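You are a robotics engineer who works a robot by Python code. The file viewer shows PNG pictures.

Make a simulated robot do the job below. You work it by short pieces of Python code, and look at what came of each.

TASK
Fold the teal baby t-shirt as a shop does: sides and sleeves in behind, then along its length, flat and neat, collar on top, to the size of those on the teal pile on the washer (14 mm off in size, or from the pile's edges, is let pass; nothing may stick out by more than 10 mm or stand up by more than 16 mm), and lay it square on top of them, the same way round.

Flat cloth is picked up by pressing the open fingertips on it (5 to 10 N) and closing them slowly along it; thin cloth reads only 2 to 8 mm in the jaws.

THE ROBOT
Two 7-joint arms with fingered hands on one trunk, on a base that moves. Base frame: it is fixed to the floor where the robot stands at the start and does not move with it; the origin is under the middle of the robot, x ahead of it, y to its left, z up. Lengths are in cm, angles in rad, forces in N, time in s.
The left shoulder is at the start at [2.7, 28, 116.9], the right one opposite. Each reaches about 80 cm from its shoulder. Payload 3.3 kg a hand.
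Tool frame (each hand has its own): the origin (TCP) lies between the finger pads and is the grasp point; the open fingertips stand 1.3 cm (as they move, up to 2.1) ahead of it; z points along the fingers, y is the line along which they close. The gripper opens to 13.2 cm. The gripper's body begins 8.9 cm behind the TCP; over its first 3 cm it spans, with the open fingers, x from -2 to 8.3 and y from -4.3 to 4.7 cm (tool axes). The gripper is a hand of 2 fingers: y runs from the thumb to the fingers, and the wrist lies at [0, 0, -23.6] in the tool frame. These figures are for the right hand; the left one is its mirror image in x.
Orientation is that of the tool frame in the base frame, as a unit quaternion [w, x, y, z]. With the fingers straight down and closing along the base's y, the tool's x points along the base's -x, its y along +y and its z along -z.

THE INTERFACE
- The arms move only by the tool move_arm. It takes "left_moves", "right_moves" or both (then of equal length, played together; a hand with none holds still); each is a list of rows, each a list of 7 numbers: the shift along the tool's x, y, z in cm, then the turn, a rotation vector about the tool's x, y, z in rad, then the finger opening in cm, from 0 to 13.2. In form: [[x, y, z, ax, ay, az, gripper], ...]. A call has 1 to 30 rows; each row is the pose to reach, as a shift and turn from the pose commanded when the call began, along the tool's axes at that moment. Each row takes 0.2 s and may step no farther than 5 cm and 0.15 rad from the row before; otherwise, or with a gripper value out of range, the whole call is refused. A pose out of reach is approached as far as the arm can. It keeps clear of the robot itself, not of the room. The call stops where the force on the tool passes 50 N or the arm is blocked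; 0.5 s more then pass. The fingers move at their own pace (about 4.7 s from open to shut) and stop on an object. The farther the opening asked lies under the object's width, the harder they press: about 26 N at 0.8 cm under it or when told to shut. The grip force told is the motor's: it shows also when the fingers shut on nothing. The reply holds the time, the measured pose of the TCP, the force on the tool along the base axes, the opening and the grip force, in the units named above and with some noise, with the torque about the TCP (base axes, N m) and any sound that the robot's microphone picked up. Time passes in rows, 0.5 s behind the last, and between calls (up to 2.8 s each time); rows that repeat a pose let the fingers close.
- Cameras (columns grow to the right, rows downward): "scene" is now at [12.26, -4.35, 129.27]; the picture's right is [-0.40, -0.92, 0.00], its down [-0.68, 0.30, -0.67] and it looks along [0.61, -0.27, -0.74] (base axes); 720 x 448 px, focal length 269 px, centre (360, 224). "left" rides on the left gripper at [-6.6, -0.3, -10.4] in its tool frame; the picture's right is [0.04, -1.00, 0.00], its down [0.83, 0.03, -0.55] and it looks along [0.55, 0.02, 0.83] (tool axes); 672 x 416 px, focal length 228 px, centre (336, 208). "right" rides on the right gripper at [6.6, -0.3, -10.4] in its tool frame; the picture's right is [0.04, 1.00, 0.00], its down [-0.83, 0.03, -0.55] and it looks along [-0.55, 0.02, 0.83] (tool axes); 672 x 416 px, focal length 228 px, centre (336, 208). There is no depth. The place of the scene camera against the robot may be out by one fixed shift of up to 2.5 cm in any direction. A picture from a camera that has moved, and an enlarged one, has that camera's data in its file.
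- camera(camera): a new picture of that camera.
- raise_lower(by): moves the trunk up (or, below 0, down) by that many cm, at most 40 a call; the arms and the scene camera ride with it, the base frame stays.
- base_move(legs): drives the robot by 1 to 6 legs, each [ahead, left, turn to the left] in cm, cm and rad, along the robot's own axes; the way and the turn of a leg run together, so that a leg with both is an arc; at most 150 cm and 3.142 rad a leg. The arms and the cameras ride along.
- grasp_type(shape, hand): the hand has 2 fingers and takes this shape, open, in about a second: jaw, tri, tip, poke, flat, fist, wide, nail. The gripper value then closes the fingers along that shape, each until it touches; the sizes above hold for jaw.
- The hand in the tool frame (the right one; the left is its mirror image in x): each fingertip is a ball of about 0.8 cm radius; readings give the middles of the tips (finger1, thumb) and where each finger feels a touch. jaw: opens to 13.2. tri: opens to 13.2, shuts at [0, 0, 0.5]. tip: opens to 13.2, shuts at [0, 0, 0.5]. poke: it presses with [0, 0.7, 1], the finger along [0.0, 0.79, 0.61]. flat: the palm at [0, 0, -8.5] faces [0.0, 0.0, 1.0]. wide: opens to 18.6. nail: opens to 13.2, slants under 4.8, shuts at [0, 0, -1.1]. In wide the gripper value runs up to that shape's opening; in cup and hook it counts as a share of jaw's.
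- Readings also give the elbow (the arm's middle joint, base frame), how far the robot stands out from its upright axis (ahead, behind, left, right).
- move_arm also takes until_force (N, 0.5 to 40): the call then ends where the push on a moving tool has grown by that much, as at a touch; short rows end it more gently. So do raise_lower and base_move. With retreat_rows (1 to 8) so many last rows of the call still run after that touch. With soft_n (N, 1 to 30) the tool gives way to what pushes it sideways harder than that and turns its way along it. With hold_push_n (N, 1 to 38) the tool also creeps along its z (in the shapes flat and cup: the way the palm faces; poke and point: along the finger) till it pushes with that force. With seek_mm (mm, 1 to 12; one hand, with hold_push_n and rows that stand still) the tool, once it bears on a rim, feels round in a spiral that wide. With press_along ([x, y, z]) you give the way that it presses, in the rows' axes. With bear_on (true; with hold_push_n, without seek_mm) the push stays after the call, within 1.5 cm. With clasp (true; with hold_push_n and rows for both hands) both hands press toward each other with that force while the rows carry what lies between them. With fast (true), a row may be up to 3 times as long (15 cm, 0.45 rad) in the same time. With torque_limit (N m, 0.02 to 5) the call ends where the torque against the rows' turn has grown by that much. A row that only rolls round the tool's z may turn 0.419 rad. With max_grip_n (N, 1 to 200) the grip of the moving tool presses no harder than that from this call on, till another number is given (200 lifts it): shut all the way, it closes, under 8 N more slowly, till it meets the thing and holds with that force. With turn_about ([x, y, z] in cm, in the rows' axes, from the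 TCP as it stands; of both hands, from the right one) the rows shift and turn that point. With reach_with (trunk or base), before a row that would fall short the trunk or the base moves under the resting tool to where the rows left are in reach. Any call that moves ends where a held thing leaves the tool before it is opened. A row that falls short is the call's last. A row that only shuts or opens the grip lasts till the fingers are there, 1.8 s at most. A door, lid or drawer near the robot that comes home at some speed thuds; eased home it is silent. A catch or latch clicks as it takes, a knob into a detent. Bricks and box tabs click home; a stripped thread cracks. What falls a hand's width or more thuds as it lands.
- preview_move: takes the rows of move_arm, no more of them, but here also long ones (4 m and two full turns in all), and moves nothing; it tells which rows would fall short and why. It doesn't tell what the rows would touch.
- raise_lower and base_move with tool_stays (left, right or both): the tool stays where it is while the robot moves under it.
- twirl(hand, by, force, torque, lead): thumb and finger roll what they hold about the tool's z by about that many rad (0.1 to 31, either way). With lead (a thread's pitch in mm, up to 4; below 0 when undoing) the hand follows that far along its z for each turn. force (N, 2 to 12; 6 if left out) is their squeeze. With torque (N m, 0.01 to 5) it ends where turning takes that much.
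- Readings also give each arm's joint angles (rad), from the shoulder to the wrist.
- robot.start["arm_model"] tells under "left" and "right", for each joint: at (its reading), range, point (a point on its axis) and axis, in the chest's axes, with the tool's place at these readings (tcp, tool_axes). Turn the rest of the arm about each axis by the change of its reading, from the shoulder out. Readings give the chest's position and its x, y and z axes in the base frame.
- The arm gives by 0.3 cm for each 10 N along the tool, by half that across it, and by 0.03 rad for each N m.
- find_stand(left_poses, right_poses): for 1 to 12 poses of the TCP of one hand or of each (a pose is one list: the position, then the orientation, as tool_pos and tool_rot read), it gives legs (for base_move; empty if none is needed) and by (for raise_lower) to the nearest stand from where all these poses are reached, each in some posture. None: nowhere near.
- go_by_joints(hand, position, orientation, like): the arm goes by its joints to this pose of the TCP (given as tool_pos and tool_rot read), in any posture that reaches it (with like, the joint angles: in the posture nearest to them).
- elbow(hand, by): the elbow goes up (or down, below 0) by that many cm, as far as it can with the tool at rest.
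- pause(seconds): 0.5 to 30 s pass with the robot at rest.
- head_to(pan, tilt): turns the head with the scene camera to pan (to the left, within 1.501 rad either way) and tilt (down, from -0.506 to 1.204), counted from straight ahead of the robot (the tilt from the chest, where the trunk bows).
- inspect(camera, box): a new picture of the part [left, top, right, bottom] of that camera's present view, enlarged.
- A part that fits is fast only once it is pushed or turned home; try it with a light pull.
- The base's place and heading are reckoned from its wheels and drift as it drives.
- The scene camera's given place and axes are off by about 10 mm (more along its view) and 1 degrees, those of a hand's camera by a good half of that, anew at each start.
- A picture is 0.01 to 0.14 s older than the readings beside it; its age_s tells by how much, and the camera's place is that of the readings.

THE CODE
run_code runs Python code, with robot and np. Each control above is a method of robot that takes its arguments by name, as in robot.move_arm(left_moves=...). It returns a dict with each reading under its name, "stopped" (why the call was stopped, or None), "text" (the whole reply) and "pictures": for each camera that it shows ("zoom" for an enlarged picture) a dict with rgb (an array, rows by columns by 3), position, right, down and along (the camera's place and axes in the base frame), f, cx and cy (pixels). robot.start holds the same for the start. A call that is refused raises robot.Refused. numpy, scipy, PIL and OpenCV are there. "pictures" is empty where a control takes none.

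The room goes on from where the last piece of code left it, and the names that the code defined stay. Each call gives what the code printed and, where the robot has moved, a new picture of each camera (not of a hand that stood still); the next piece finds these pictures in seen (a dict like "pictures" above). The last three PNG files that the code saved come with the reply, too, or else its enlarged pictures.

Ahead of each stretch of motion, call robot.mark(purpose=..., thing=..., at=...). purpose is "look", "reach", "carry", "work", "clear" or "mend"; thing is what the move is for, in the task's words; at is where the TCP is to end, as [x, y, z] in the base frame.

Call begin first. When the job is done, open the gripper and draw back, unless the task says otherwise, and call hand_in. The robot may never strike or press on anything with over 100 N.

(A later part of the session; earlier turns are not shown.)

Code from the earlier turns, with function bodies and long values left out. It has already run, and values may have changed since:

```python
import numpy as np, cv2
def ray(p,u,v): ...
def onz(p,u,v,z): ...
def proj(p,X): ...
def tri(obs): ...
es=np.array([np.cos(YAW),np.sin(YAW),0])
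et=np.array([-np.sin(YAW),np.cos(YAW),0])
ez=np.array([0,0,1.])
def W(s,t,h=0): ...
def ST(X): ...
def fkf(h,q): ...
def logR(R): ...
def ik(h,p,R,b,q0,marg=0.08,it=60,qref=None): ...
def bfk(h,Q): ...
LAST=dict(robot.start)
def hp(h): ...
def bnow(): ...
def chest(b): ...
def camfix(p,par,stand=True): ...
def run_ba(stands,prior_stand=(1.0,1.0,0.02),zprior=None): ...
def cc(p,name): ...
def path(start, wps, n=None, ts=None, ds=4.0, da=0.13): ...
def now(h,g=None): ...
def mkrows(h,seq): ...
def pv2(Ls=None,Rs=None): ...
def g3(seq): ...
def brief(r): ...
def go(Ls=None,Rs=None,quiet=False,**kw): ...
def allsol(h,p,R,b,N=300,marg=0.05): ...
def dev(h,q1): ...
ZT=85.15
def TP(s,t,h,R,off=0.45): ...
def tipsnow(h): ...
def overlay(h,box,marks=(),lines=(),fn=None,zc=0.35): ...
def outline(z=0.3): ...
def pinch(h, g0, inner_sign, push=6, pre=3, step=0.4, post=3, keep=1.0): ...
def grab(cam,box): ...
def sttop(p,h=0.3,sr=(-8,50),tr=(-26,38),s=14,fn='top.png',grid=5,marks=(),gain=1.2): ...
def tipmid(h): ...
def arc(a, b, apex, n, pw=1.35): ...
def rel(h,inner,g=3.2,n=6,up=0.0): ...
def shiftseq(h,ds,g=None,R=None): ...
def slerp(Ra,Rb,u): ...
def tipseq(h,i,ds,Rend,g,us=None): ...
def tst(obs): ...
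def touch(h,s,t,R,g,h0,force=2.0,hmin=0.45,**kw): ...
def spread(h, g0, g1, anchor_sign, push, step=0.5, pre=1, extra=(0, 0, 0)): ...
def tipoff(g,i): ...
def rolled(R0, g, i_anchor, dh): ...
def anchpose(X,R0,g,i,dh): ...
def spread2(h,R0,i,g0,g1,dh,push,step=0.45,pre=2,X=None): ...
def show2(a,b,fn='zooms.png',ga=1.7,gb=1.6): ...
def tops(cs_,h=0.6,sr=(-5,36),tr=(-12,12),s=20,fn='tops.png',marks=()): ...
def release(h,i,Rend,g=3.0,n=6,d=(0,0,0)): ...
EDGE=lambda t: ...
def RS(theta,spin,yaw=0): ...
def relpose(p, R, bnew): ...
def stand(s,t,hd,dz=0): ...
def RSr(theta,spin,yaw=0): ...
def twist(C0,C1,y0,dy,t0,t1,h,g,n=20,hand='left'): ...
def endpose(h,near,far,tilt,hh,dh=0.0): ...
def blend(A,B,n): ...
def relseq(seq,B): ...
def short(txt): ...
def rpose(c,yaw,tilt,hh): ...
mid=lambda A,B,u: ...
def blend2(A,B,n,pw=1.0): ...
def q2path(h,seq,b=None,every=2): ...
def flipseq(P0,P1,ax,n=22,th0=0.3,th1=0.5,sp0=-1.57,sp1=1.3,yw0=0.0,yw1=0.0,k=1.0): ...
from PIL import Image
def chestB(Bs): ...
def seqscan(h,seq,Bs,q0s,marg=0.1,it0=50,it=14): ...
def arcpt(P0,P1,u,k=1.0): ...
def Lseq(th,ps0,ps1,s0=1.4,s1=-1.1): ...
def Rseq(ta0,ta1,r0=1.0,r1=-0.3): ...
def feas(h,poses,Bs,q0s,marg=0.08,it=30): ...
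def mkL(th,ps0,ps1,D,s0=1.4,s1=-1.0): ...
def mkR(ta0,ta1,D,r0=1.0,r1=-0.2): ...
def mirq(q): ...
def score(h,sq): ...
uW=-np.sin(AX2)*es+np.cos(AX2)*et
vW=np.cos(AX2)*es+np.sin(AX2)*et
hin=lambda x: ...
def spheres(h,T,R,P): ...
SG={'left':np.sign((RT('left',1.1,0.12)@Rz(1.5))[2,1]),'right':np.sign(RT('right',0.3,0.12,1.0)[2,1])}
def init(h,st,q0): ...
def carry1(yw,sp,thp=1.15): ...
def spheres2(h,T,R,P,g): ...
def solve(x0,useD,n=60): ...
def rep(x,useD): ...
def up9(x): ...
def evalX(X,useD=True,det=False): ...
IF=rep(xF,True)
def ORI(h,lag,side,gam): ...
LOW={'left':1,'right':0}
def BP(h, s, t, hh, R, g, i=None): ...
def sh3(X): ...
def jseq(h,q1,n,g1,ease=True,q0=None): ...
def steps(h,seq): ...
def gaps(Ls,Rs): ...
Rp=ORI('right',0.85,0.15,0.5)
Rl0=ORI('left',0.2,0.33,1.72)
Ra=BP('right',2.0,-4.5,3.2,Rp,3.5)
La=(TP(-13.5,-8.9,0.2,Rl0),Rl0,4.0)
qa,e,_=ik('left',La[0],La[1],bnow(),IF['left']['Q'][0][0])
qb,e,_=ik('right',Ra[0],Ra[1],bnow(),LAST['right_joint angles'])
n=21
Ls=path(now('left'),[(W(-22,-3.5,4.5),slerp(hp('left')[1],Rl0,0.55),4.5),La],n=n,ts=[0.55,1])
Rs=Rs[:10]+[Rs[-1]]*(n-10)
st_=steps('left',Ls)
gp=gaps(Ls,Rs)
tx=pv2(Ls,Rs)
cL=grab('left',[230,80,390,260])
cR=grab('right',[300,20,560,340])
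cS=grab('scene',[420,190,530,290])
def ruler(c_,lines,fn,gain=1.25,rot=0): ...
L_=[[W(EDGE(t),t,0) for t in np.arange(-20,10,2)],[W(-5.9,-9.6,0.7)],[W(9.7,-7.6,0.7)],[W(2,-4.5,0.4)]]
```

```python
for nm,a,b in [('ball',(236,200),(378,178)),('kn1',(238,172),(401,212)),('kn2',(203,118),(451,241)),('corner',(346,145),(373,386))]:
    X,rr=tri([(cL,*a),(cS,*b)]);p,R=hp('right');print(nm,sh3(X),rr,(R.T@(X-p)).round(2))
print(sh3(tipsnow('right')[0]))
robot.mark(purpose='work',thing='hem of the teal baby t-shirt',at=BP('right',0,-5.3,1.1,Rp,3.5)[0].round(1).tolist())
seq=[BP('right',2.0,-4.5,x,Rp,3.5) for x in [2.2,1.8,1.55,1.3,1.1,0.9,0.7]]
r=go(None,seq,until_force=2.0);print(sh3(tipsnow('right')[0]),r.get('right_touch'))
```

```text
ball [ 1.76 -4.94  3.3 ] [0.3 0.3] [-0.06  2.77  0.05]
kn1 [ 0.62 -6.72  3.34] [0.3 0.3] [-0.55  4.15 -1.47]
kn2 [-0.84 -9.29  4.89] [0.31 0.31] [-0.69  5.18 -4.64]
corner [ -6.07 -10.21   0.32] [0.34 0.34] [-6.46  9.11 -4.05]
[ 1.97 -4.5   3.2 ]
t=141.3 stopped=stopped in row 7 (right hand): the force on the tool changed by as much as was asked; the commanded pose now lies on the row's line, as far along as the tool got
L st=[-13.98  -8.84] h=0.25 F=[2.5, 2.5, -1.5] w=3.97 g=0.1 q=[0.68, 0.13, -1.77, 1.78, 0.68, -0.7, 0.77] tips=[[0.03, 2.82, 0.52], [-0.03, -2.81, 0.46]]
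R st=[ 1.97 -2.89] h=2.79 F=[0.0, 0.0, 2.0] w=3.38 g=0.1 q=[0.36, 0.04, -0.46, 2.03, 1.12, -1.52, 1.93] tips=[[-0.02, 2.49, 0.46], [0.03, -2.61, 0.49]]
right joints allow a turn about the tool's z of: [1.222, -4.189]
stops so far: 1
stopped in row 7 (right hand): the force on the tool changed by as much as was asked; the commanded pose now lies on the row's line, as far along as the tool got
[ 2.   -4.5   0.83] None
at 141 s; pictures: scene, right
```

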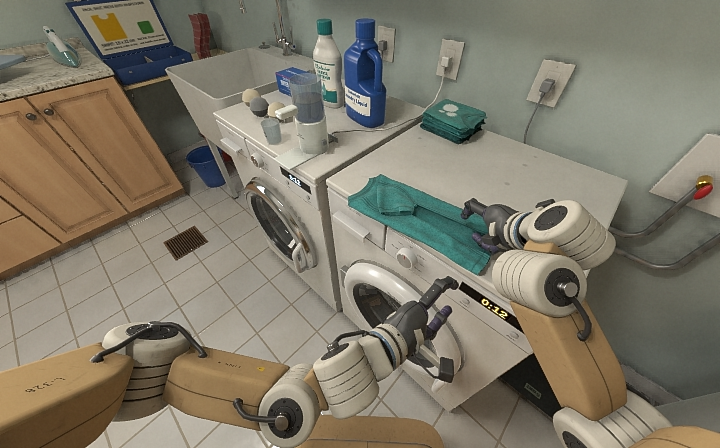

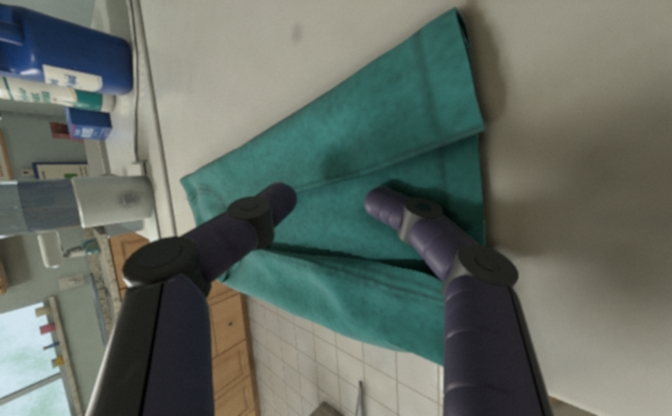

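```python
p,R=hp('right')
seq=[(p+a*(-2.15*es-0.7*et)-0.02*ez,R,3.4) for a in (0.15,0.4,0.7,0.92,1.0)]
print(q2path('right',seq)[-1].round(2),pv2(None,seq))
r=go(None,seq)
cL=grab('left',[230,80,390,260]);cS=grab('scene',[335,160,530,290])
L_=[[W(EDGE(t),t,0) for t in np.arange(-20,30,2)],[W(-8.5,-10.6,0.5)],[W(-10.3,22.65,0)],[W(3.3,24.8,0.3)]]
ruler(cL,L_,'a.png');ruler(cS,L_,'b.png')
```

```text
[ 0.34  0.16 -0.6   2.1   1.15 -1.53  2.06] every row is in reach
t=142.7 stopped=None
L st=[-13.97  -8.84] h=0.25 F=[2.6, 2.7, -1.5] w=3.97 g=0.0 q=[0.68, 0.13, -1.77, 1.78, 0.68, -0.7, 0.77] tips=[[0.03, 2.82, 0.52], [-0.03, -2.81, 0.46]]
R st=[-0.19 -3.6 ] h=2.75 F=[0.2, 0.6, 2.2] w=3.38 g=0.0 q=[0.38, 0.21, -0.66, 2.11, 1.15, -1.55, 2.15] tips=[[0.0, 2.42, 0.51], [0.0, -2.52, 0.48]]
right joints allow a turn about the tool's z of: [1.047, -5.061]
stops so far: 1
at 143 s; pictures: scene, right, a.png, b.png
```

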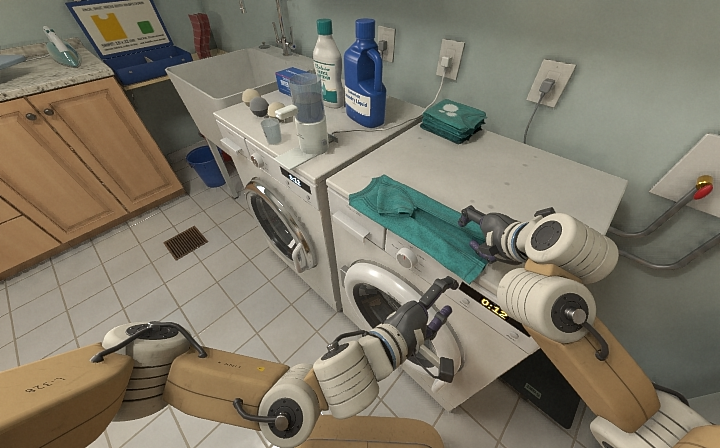

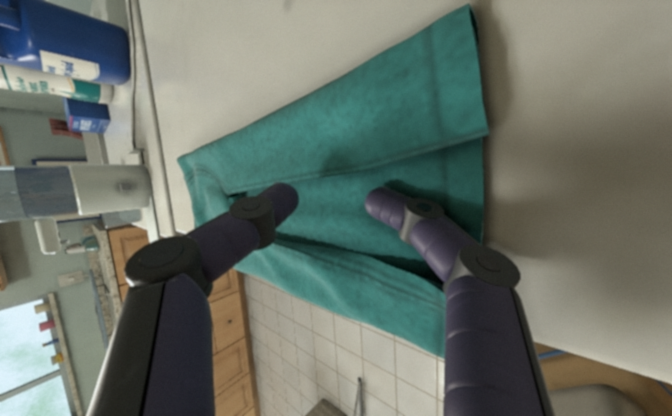

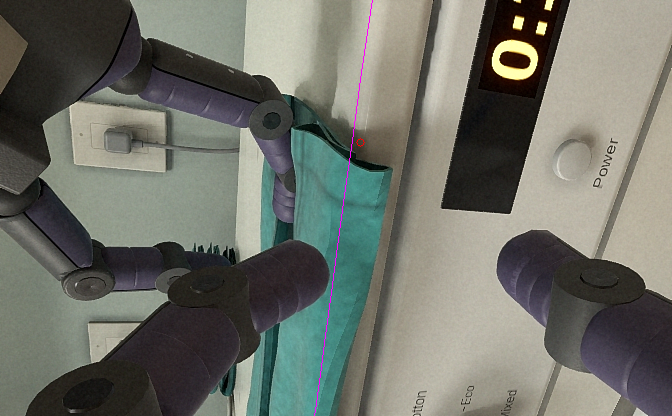

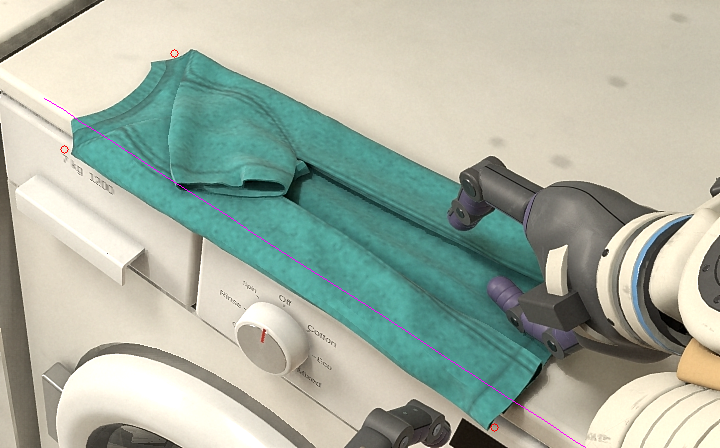

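```python
cF=grab('scene',[400,230,520,340])
ruler(cF,[[X] for h in ('left','right') for X in tipsnow(h)],'b.png')
ruler(cL,[[X] for h in ('left','right') for X in tipsnow(h)]+[[W(EDGE(t),t,0) for t in np.arange(-20,30,2)]],'a.png')
for dt_ in (0,0.6):
    c2=dict(cS);c2['position']=cS['position']+dt_*et
    X,rr=tri([(cL,391,169),(c2,490,429)]);print(sh3(X),rr)
for uv in [(391,169),(384,220),(374,270),(362,310),(296,128),(352,160)]:
    o,d=ray(cL,*uv);print(uv,[sh3(o+d*((s_-ST(o)[0])/(d@es))).tolist() for s_ in (-8.5,-8,-7.5,-6)])
```

```text
[ -7.95 -10.05  -0.77] [0.33 0.33]
[-7.72 -9.7  -0.93] [0.05 0.05]
(391, 169) [[-8.5, -9.87, -0.65], [-8.0, -9.73, -0.83], [-7.5, -9.59, -1.02], [-6.0, -9.16, -1.57]]
(384, 220) [[-8.5, -8.15, -0.74], [-8.0, -7.95, -0.93], [-7.5, -7.75, -1.12], [-6.0, -7.15, -1.68]]
(374, 270) [[-8.5, -6.28, -0.73], [-8.0, -6.02, -0.92], [-7.5, -5.76, -1.11], [-6.0, -4.98, -1.67]]
(362, 310) [[-8.5, -4.64, -0.57], [-8.0, -4.32, -0.75], [-7.5, -4.01, -0.93], [-6.0, -3.08, -1.48]]
(296, 128) [[-8.5, -10.77, 2.43], [-8.0, -10.66, 2.34], [-7.5, -10.54, 2.26], [-6.0, -10.2, 2.0]]
(352, 160) [[-8.5, -10.02, 0.65], [-8.0, -9.89, 0.51], [-7.5, -9.75, 0.36], [-6.0, -9.33, -0.07]]
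at 143 s; pictures: b.png, a.png
```

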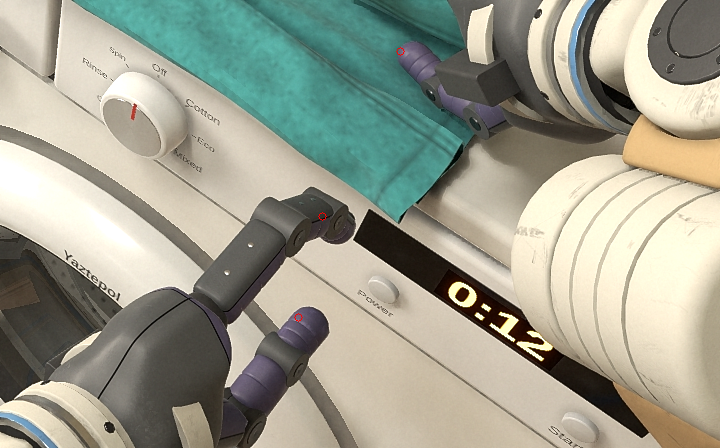

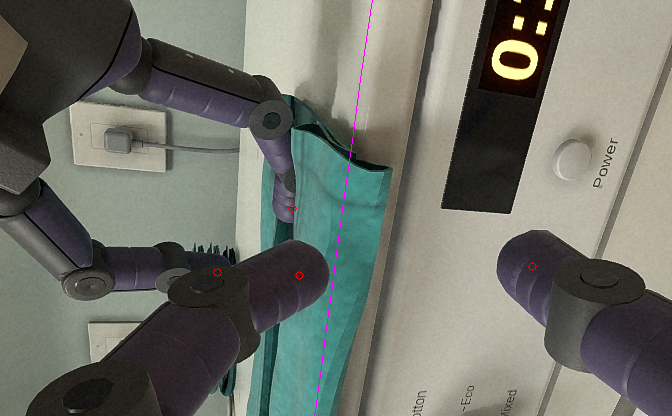

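```python
print(sh3(tipsnow('left')[1]))
wp=[(-12.8,-9.0,-2.5,4.0),(-10.6,-8.6,-2.6,4.0),(-8.6,-8.25,-2.55,4.0),(-7.5,-8.1,-2.3,4.0),(-7.3,-8.1,-1.6,3.6),(-7.25,-8.1,-0.9,3.2),(-7.15,-8.1,-0.15,2.8),(-6.8,-8.05,0.6,2.4),(-6.3,-8.0,1.1,2.0)]
Ls=[BP('left',s_,t_,h_,Rl0,g_) for s_,t_,h_,g_ in wp]
print(steps('left',Ls),gaps(Ls,[now('right')]*len(Ls))[0],q2path('left',Ls)[-1].round(2));tx=pv2(Ls);print(tx)
if 'every row' in tx:
    robot.mark(purpose='reach',thing='near hem corner of the teal baby t-shirt',at=Ls[-1][0].round(1).tolist())
    r=go(Ls,None,until_force=4.0);print([sh3(X) for X in tipsnow('left')])
    cL=grab('left',[250,120,420,260]);ruler(cL,[[X] for X in tipsnow('left')],'a.png');ruler(grab('scene',[420,220,520,320]),[],'b.png')
```

```text
[-14.37  -9.55  -2.48]
(np.float64(2.24), np.float64(0.002)) [5.2 4.4 3.2 2.2 2.1 2.1 1.8 1.4 1. ] [ 0.79 -0.02 -1.61  1.53  0.37 -0.67  1.01]
every row is in reach
t=147.3 stopped=None
L st=[-6.2  -7.55] h=2.96 F=[2.2, 2.8, -1.7] w=1.82 g=5.6 q=[0.79, 0.0, -1.6, 1.57, 0.36, -0.68, 1.0] tips=[[-0.04, 1.3, 0.35], [-0.02, -1.55, 0.44]]
R st=[-0.19 -3.63] h=2.81 F=[-0.5, 0.3, 4.1] w=3.25 g=0.0 q=[0.38, 0.21, -0.67, 2.11, 1.14, -1.56, 2.15] tips=[[-0.08, 2.52, 0.67], [0.0, -2.52, 0.48]]
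left joints allow a turn about the tool's z of: [2.443, -1.222]
stops so far: 1
[array([-5.48, -7.32,  4.07]), array([-6.25, -7.95,  1.4 ])]
at 148 s; pictures: scene, left, a.png, b.png
```

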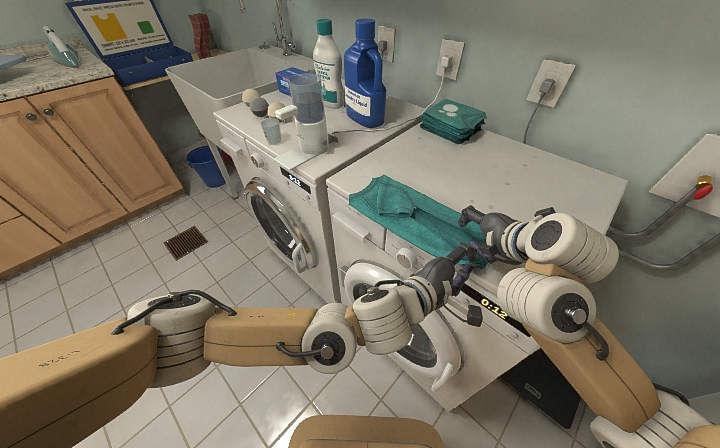

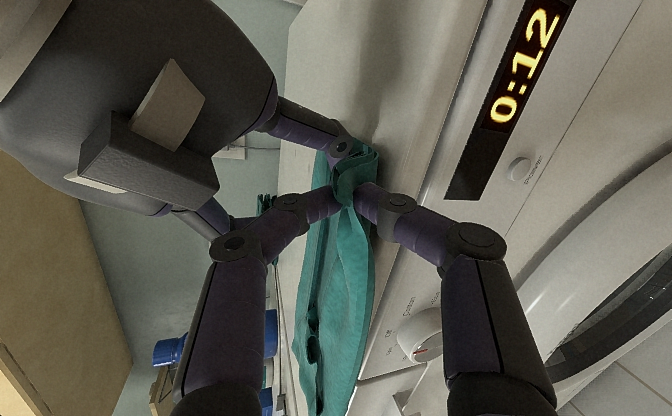

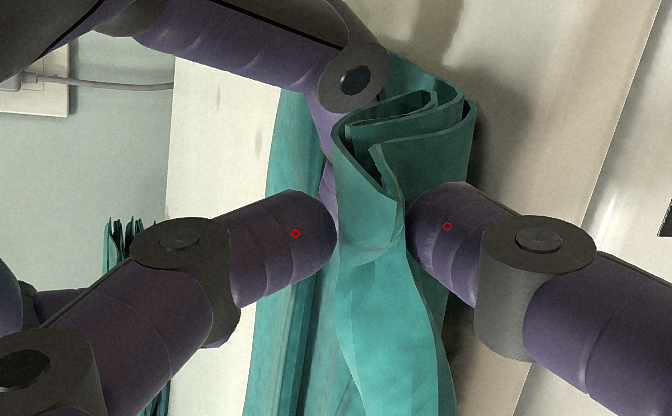

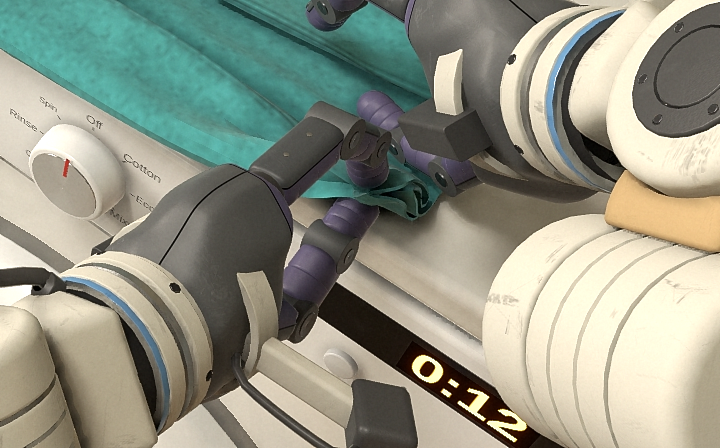

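```python
c1=cc(seen['left'],'left');c2=grab('scene',[420,220,520,320]);c2['position']=c2['position']+0.5*et
p,R=hp('right')
for nm,a,b in [('box',(150,178),(443,137)),('tab',(168,105),(449,80)),('boxend',(208,205),(415,135))]:
    X,rr=tri([(c1,*a),(c2,*b)]);print(nm,sh3(X),rr,(R.T@(X-p)).round(1))
Re=ORI('right',0.78,0.22,0.45)
Eo=BP('right',2.6,-12.2,1.5,Re,3.6)
Rs=path(now('right'),[BP('right',0.6,-5.9,2.6,Rp,3.5),BP('right',1.9,-9.5,3.0,Re,3.6),Eo],n=7,ts=[1,2,3])
print(q2path('right',Rs).round(2));Ls=[now('left',0.0)]*7
print(gaps(Ls,Rs),pv2(Ls,Rs))
```

```text
box [-8.64 -9.7  10.58] [0.16 0.16] [ -3.7  -0.  -12.4]
tab [-5.81 -9.9  10.65] [1.24 1.24] [ -1.   -0.1 -11.5]
boxend [-8.14 -8.66  9.25] [0.28 0.28] [ -3.9   0.  -10.7]
[[ 0.38  0.22 -0.64  2.13  1.14 -1.58  2.13]
 [ 0.4   0.24 -0.63  2.14  1.14 -1.62  2.14]
 [ 0.38  0.22 -0.55  2.16  1.16 -1.65  2.07]
 [ 0.34  0.19 -0.44  2.2   1.21 -1.7   1.95]
 [ 0.32  0.18 -0.35  2.22  1.25 -1.74  1.86]
 [ 0.29  0.17 -0.3   2.23  1.28 -1.75  1.78]
 [ 0.26  0.14 -0.24  2.23  1.32 -1.75  1.67]]
(array([1.9, 2.5, 3.2, 4.8, 5.9, 6.3, 6.4]), {'left': array([1.1, 1.1, 1.1, 1.1, 1.1, 1.1, 1.1]), 'right': array([0.9, 1.5, 1.8, 2. , 2. , 1.5, 0.5])}) every row is in reach
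at 148 s; pictures: scene, 472_zoom.png
```

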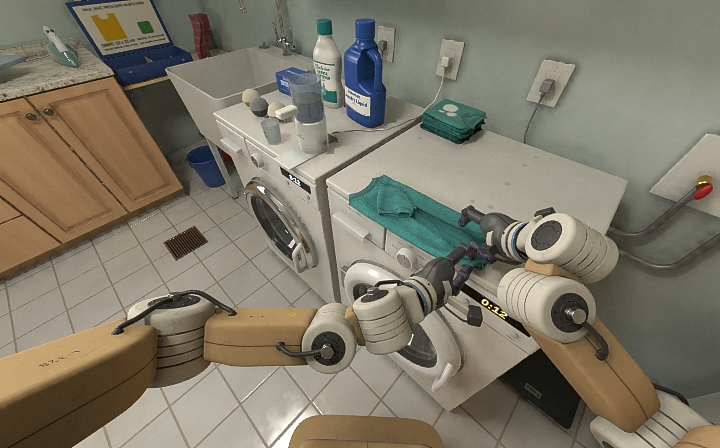

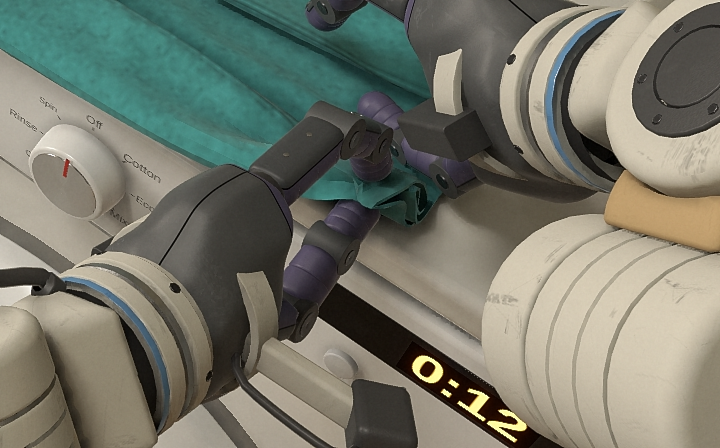

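```python
Rl1=ORI('left',0.42,0.2,1.75);L0=now('left',0.0)
L1=(TP(-6.2,-6.4,7.6,Rl1),Rl1,0.0)
Ls=[L0]*4+blend(L0,L1,5);Rs=Rs+[Rs[-1]]*2
print(gaps(Ls,Rs)[0],q2path('left',Ls)[-1].round(2));tx=pv2(Ls,Rs);print(tx)
if 'every row' in tx:
    robot.mark(purpose='work',thing='hem of the teal baby t-shirt',at=L1[0].round(1).tolist())
    r=go(Ls,Rs,max_grip_n=14)
    cL=grab('left',[210,40,440,300]);ruler(cL,[[X] for X in tipsnow('left')],'a.png');cS=grab('scene',[335,160,530,290]);ruler(cS,[],'b.png')
```

```text
[1.9 2.5 3.2 4.8 5.7 6.  6.  6.  6.1] [ 0.75  0.05 -1.56  1.61  0.46 -0.5   1.08]
every row is in reach
t=150.3 stopped=None
L st=[-6.6  -6.37] h=7.62 F=[2.5, 2.8, -2.0] w=0.72 g=13.9 q=[0.76, 0.07, -1.57, 1.64, 0.47, -0.52, 1.09] tips=[[-0.04, 0.75, 0.35], [-0.06, -1.05, 0.26]]
R st=[  2.75 -10.75] h=3.53 F=[0.0, 0.2, 0.2] w=3.40 g=0.1 q=[0.24, 0.1, -0.22, 2.26, 1.21, -1.74, 1.74] tips=[[0.02, 2.57, 0.55], [-0.04, -2.6, 0.53]]
left joints allow a turn about the tool's z of: [4.887, -2.094]
right joints allow a turn about the tool's z of: [1.222, -4.014]
stops so far: 1
at 150 s; pictures: scene, right, left, a.png, b.png
```

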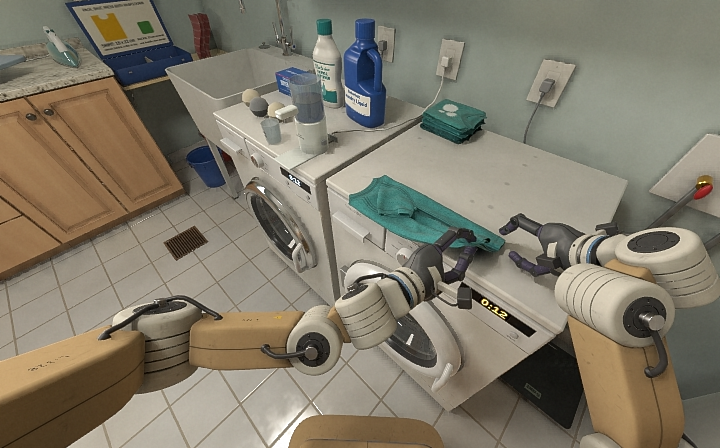

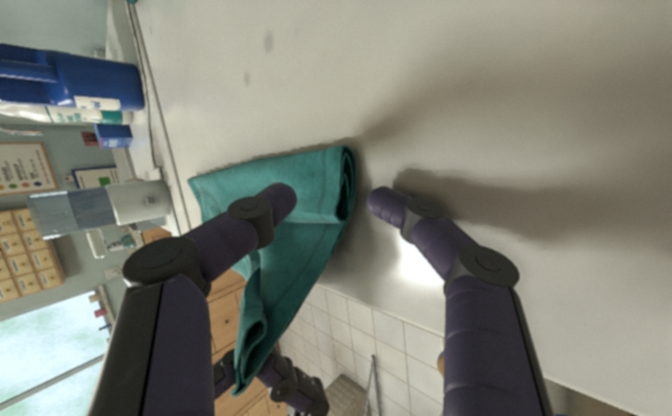

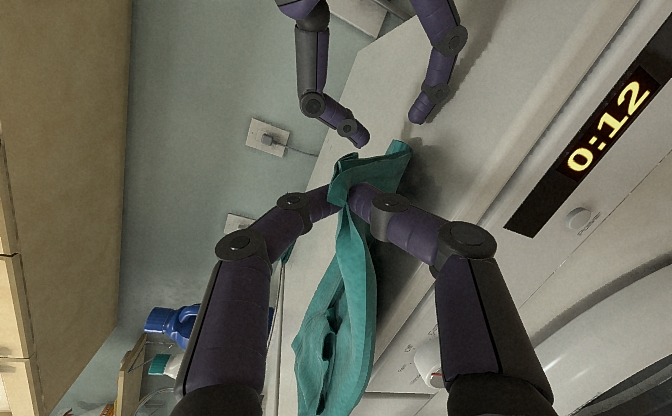

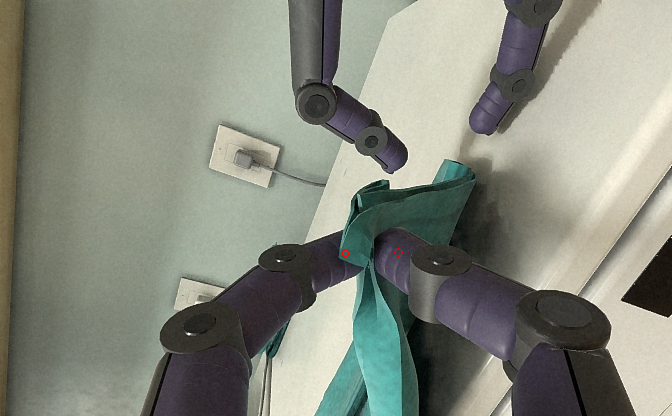

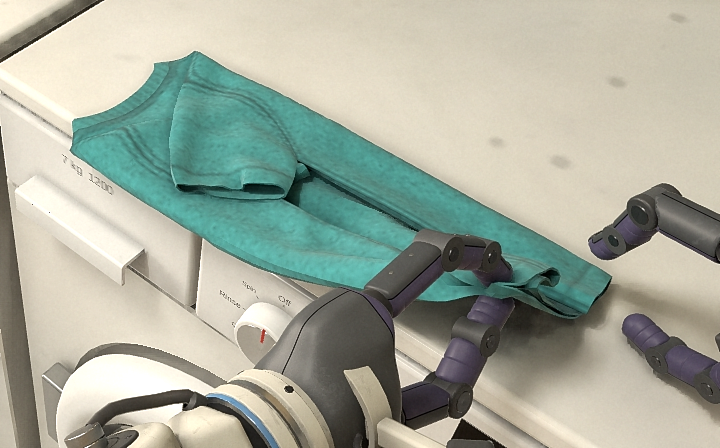

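```python
cR=grab('right',[190,120,420,416]);ruler(cR,[],'a.png',gain=1.4)
cS=grab('scene',[450,215,530,275]);cS['position']=cS['position']+0.5*et;ruler(cS,[],'b.png',gain=1.3)
cL=grab('left',[315,125,430,225]);ruler(cL,[],'c.png',gain=1.5)
print(sh3(cR['position']))
```

```text
[  5.06 -18.73  11.45]
at 150 s; pictures: a.png, b.png, c.png
```

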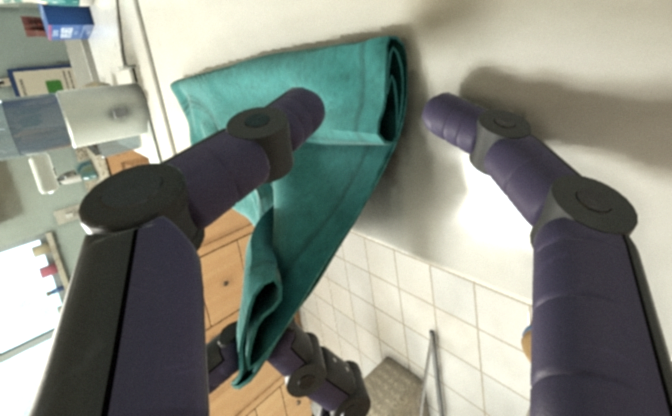

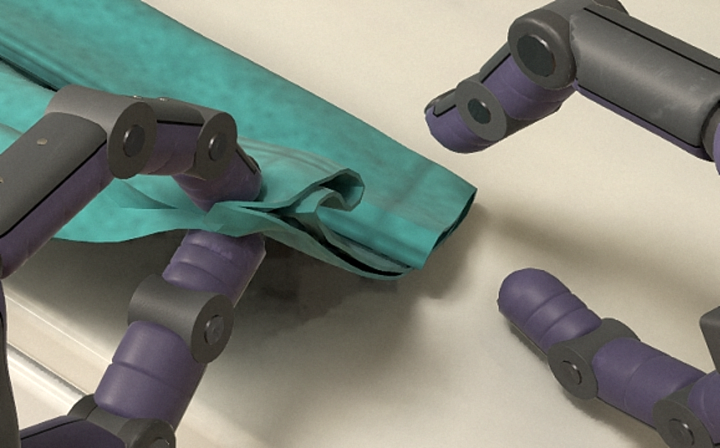

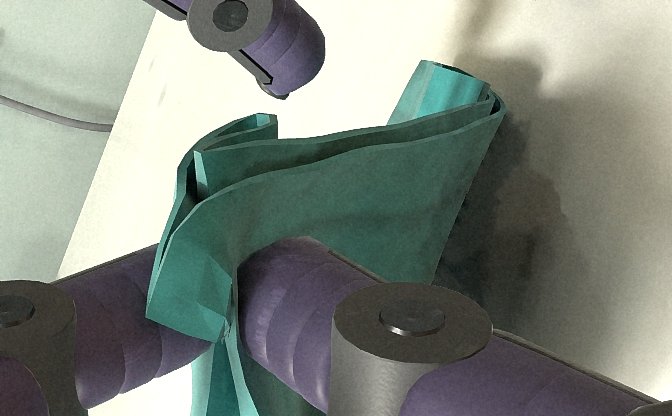

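```python
for nm,a,b,c_ in [('far',(398,40),(474,190),(425,62)),('farflap',(385,140),(420,265),(487,85)),('bottom',(401,138),(400,278),(503,112)),('nearflap',(272,285),(360,185),(272,118)),('near',(238,385),(215,205),(147,315))]:
    print(nm,*tst([(cR,*a),(cS,*b),(cL,*c_)]),tst([(cR,*a),(cL,*c_)])[0])
# lower hem edge: right-camera rays against the left camera's trace of that edge
trL=np.array([(503,112),(470,128),(420,142),(360,152),(300,165),(250,180),(200,205),(170,250),(150,300)],float)
trL=np.vstack([trL[i]+(trL[i+1]-trL[i])*a for i in range(len(trL)-1) for a in np.linspace(0,1,12,endpoint=False)])
for uv in [(395,155),(378,190),(355,225),(330,262),(305,300),(280,338)]:
    o=[(tri([(cR,*uv),(cL,*w)])) for w in trL];k=np.argmin([np.max(a[1]) for a in o]);print(uv,sh3(o[k][0]),o[k][1])
for uv in [(290,58),(230,70),(175,82)]: print(sh3(onz(cR,*uv,ZT+0.7)))
```

```text
far [ 5.53 -9.55  0.89] [0.21 0.13 0.13] [ 5.48 -9.55  0.83]
farflap [ 1.25 -9.73  1.72] [0.28 0.14 0.23] [ 1.22 -9.62  1.67]
bottom [ 1.19 -9.54  0.91] [0.04 0.1  0.11] [ 1.14 -9.47  0.86]
nearflap [-2.97 -8.32  7.14] [0.15 0.13 0.24] [-3.09 -8.28  7.09]
near [-7.53 -6.6   8.8 ] [0.1  0.06 0.07] [-7.59 -6.59  8.78]
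(395, 155) [ 0.46 -9.49  1.3 ] [0.01 0.01]
(378, 190) [-0.87 -9.28  2.38] [0. 0.]
(355, 225) [-2.08 -8.95  3.63] [0.01 0.01]
(330, 262) [-3.25 -8.68  4.91] [0.02 0.02]
(305, 300) [-4.34 -8.44  6.16] [0.01 0.01]
(280, 338) [-5.4  -8.17  7.31] [0. 0.]
[ 5.13 -0.91  0.7 ]
[4.63 8.49 0.7 ]
[ 3.64 25.15  0.7 ]
at 150 s; pictures: none, as the robot has not moved
```

```python
Re2=ORI('right',0.76,0.22,0.5)
wp=[(1.3,-11.9,1.4,Re),(-0.3,-11.4,1.25,Re),(-1.3,-10.3,1.15,Re),(-1.4,-9.1,1.1,Re),(-1.1,-8.0,1.15,Re),(-0.2,-7.6,1.4,Re),(0.9,-7.6,1.7,Re),(2.0,-7.6,2.05,slerp(Re,Re2,0.35)),(3.1,-7.6,2.4,slerp(Re,Re2,0.7)),(4.0,-7.55,2.7,Re2)]
Rs=[BP('right',s_,t_,h_,R_,3.4) for s_,t_,h_,R_ in wp]
gp=gaps([now('left')]*len(Rs),Rs);print(gp[0],steps('right',Rs));print(q2path('right',Rs).round(2)[::3]);tx=pv2(None,Rs);print(tx)
if 'every row' in tx and gp[0].min()>1.5:
    robot.mark(purpose='reach',thing='far hem corner of the teal baby t-shirt',at=Rs[-1][0].round(1).tolist())
    r=go(None,Rs,until_force=4.0);print([sh3(X) for X in tipsnow('right')])
    cR=grab('right',[220,90,460,330]);ruler(cR,[[X] for X in tipsnow('right')],'a.png',gain=1.4)
    cS=grab('scene',[440,205,530,275]);cS['position']=cS['position']+0.5*et;ruler(cS,[],'b.png',gain=1.3)
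    cL=grab('left',[290,110,430,235]);ruler(cL,[],'c.png',gain=1.5)
```

```text
[5.6 4.  2.7 2.1 1.9 2.5 2.8 3.  3.3 3.6] (np.float64(1.68), np.float64(0.018))
[[ 0.21  0.1  -0.24  2.27  1.21 -1.71  1.76]
 [ 0.2   0.13 -0.42  2.27  1.12 -1.62  2.  ]
 [ 0.29  0.04 -0.33  2.17  1.14 -1.64  1.87]
 [ 0.34 -0.01 -0.22  2.11  1.16 -1.61  1.75]]
every row is in reach
t=155.6 stopped=None
L st=[-6.61 -6.35] h=7.66 F=[2.2, 2.7, -1.9] w=0.72 g=14.2 q=[0.76, 0.07, -1.56, 1.64, 0.47, -0.52, 1.08] tips=[[-0.04, 0.75, 0.35], [-0.06, -1.05, 0.26]]
R st=[ 4.13 -6.09] h=4.80 F=[-0.2, 0.2, 0.1] w=3.33 g=0.0 q=[0.35, 0.01, -0.26, 2.12, 1.12, -1.62, 1.83] tips=[[-0.01, 2.51, 0.52], [-0.04, -2.6, 0.53]]
right joints allow a turn about the tool's z of: [1.222, -1.92]
stops so far: 1
[array([ 3.99, -7.5 ,  2.67]), array([ 4.64, -3.94,  6.27])]
at 156 s; pictures: scene, right, a.png, b.png, c.png
```

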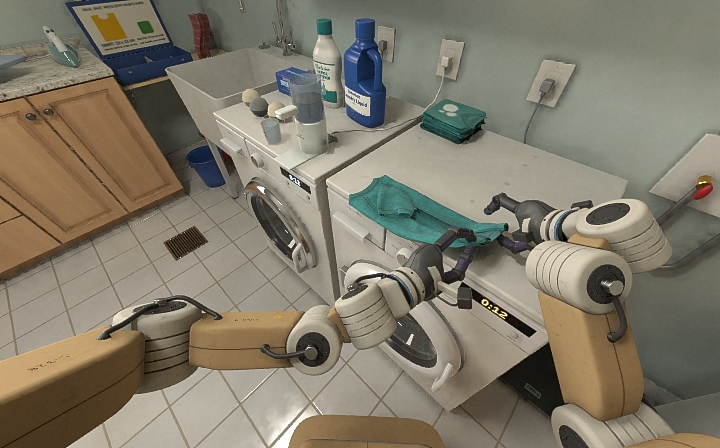

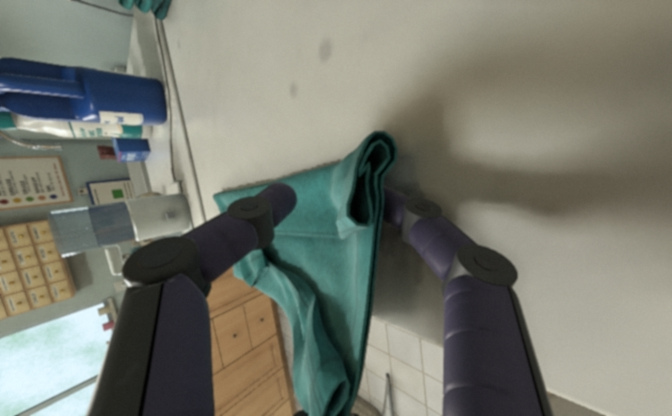

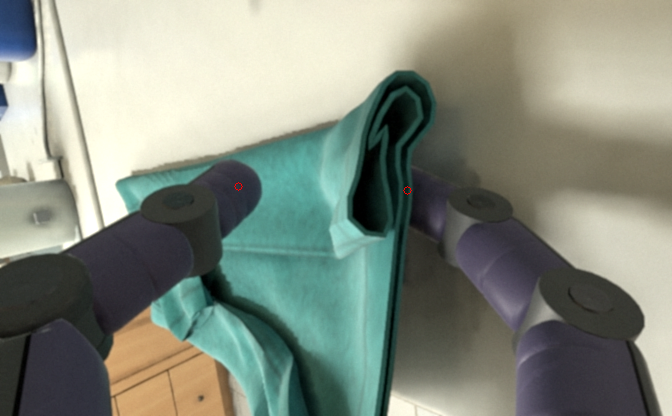

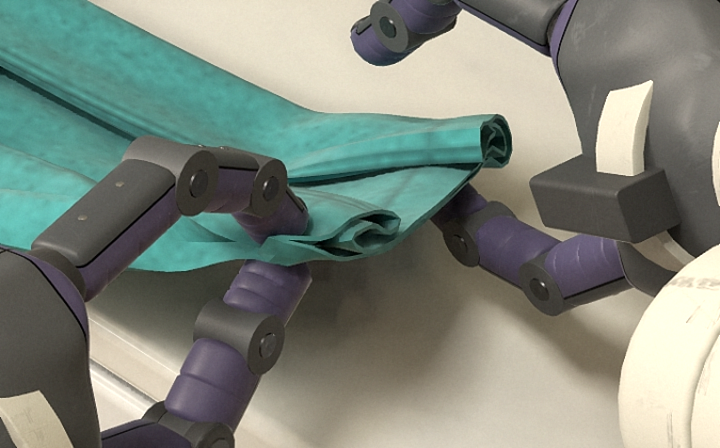

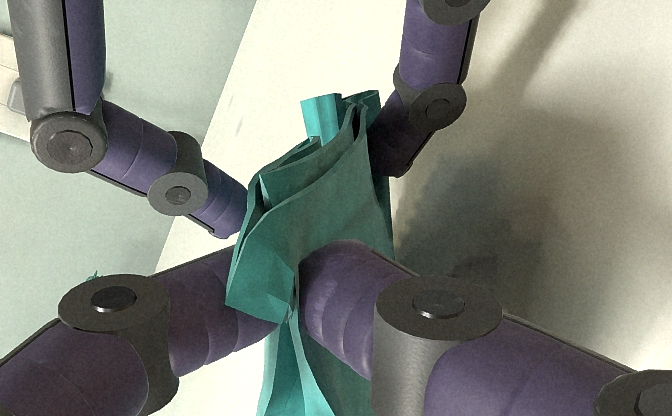

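```python
for nm,a,b,c_ in [('outer',(410,71),(511,135),(376,92)),('flapedge top',(350,215),(480,125),(303,100)),('flapedge bot',(385,233),(483,160),(338,95))]:
    print(nm,*tst([(cR,*a),(cS,*b),(cL,*c_)]),tst([(cR,*a),(cL,*c_)]),tst([(cR,*a),(cS,*b)]))
trL=np.array([(380,100),(368,105),(364,125),(355,145),(325,170),(290,192),(260,220)],float)
trL=np.vstack([trL[i]+(trL[i+1]-trL[i])*a for i in range(len(trL)-1) for a in np.linspace(0,1,12,endpoint=False)])
for uv in [(433,115),(411,170),(405,230),(399,290),(393,350)]:
    o=[(tri([(cR,*uv),(cL,*w)])) for w in trL];k=np.argmin([np.max(a[1]) for a in o]);print(uv,sh3(o[k][0]),o[k][1])
print(sh3(cR['position']))
```

```text
outer [ 7.4  -8.37  2.93] [0.3  0.25 0.42] (array([ 7.32, -8.32,  2.79]), array([0.34, 0.34])) (array([ 7.27, -8.4 ,  3.42]), array([0.06, 0.06]))
flapedge top [ 3.99 -7.97  5.81] [0.04 0.1  0.08] (array([ 3.94, -7.94,  5.75]), array([0.02, 0.02])) (array([ 3.99, -8.01,  5.91]), array([0.04, 0.04]))
flapedge bot [ 3.43 -8.54  5.14] [0.07 0.12 0.12] (array([ 3.37, -8.47,  5.07]), array([0.05, 0.05])) (array([ 3.44, -8.61,  5.29]), array([0.03, 0.03]))
(433, 115) [ 6.13 -8.55  2.79] [0.02 0.02]
(411, 170) [ 4.73 -8.28  3.57] [0. 0.]
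(405, 230) [ 3.2  -8.33  4.11] [0. 0.]
(399, 290) [ 1.71 -8.4   4.64] [0. 0.]
(393, 350) [ 0.26 -8.47  5.17] [0.01 0.01]
[  5.93 -14.28  12.63]
at 156 s; pictures: none, as the robot has not moved
```

```python
Rs=[]
for (s_,t_,h_),ge,gc in zip([(4.4,-7.3,2.65),(4.8,-7.1,2.6),(4.9,-7.0,2.6),(4.9,-7.0,2.65),(4.85,-6.95,2.7),(4.8,-6.9,2.8),(4.8,-6.9,2.8)],[3.3,2.8,2.3,1.8,1.3,0.9,0.8],[3.0,2.5,2.0,1.5,0,0,0]):
    p,R,_=BP('right',s_,t_,h_,Re2,ge);Rs.append((p,R,gc))
Rs.append(Rs[-1])
r=go(None,Rs,max_grip_n=14);print([sh3(X) for X in tipsnow('right')])
cR=grab('right',[220,90,460,330]);ruler(cR,[[X] for X in tipsnow('right')],'a.png',gain=1.4)
cS=grab('scene',[335,160,545,290]);cS['position']=cS['position']+0.5*et;ruler(cS,[],'b.png',gain=1.3)
```

```text
t=157.7 stopped=None
L st=[-6.62 -6.34] h=7.66 F=[2.3, 2.7, -2.0] w=0.72 g=14.2 q=[0.76, 0.07, -1.56, 1.64, 0.47, -0.52, 1.08] tips=[[-0.04, 0.75, 0.35], [-0.06, -1.05, 0.26]]
R st=[ 4.8  -6.36] h=3.87 F=[-0.4, 0.4, 0.3] w=0.00 g=11.0 q=[0.34, -0.08, -0.16, 2.09, 1.13, -1.59, 1.69] tips=[[0.05, 1.03, 0.78], [0.0, -0.84, 0.67]]
right joints allow a turn about the tool's z of: [1.396, -1.047]
stops so far: 1
[array([ 5.02, -6.61,  2.62]), array([ 5.17, -5.36,  4.01])]
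at 158 s; pictures: scene, right, a.png, b.png
```

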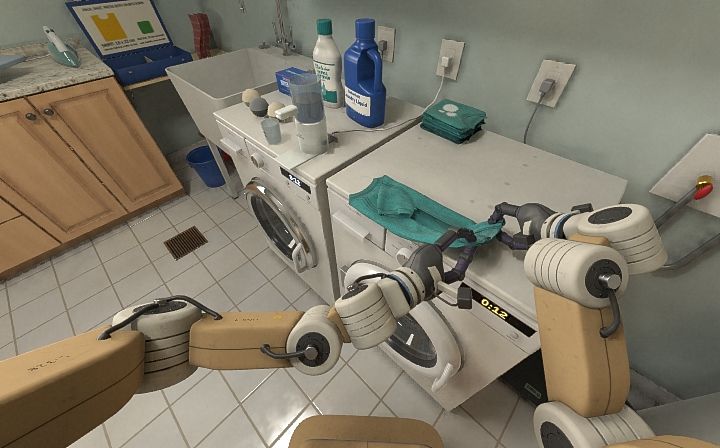

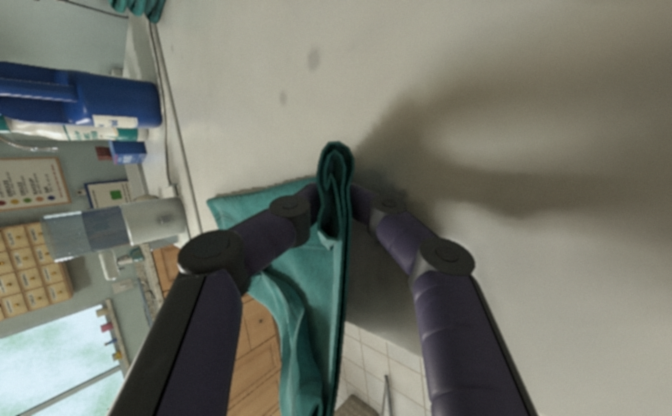

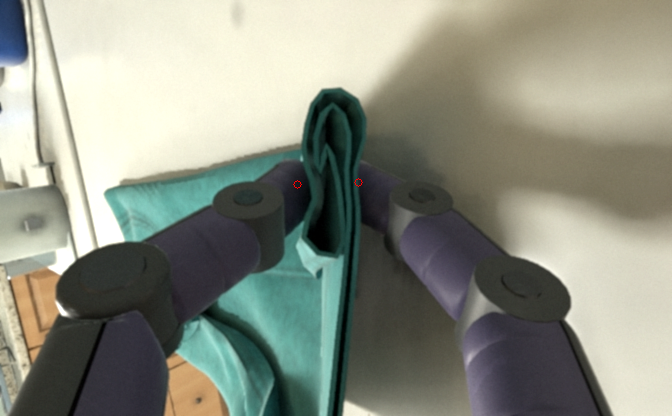

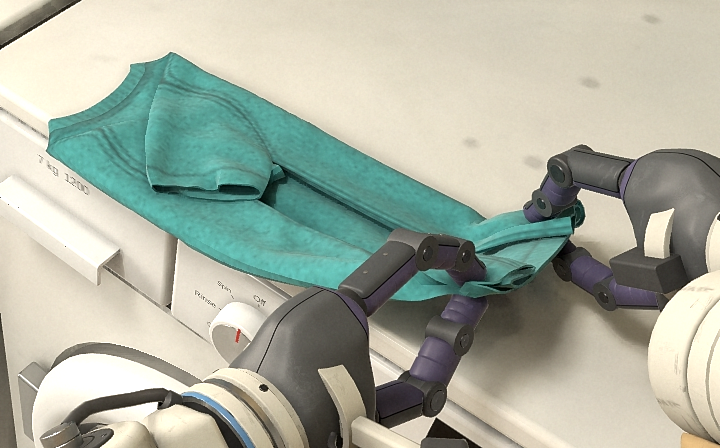

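```python
cS=grab('scene',[340,165,430,240]);cS['position']=cS['position']+0.5*et;ruler(cS,[],'b.png',gain=1.3)
cL=grab('left',[270,230,420,416]);ruler(cL,[],'c.png',gain=1.3)
cS2=grab('scene',[335,160,545,290]);cS2['position']=cS2['position']+0.5*et
sttop(cS2,h=0.7,sr=(-14,12),tr=(-12,30),s=28,grid=2,fn='top.png',marks=[[(EDGE(t),t) for t in (-24,34)]])
for nm,uv,h_ in [('shN',(48,151),0),('shF',(171,52),0.7),('nkN',(49,123),0.3),('nkF',(131,63),0.4)]: print(nm,sh3(onz(cS2,*uv,ZT+h_)))
print(tst([(cS2,171,52),(cR,106,191)]),sh3(onz(cR,106,191,ZT+0.7)))
print(tipmid('left'),tipmid('right'))
```

```text
shN [-9.94 22.63  0.  ]
shF [ 4.3  23.91  0.7 ]
nkN [-8.08 24.59  0.3 ]
nkF [ 1.29 25.38  0.4 ]
(array([ 3.54, 23.26,  1.46]), array([0.01, 0.01])) [ 3.32 26.08  0.7 ]
[-6.34471622 -6.47795038  7.51502407] [ 5.0961609  -5.98212523  3.31591741]
at 158 s; pictures: b.png, c.png, top.png
```

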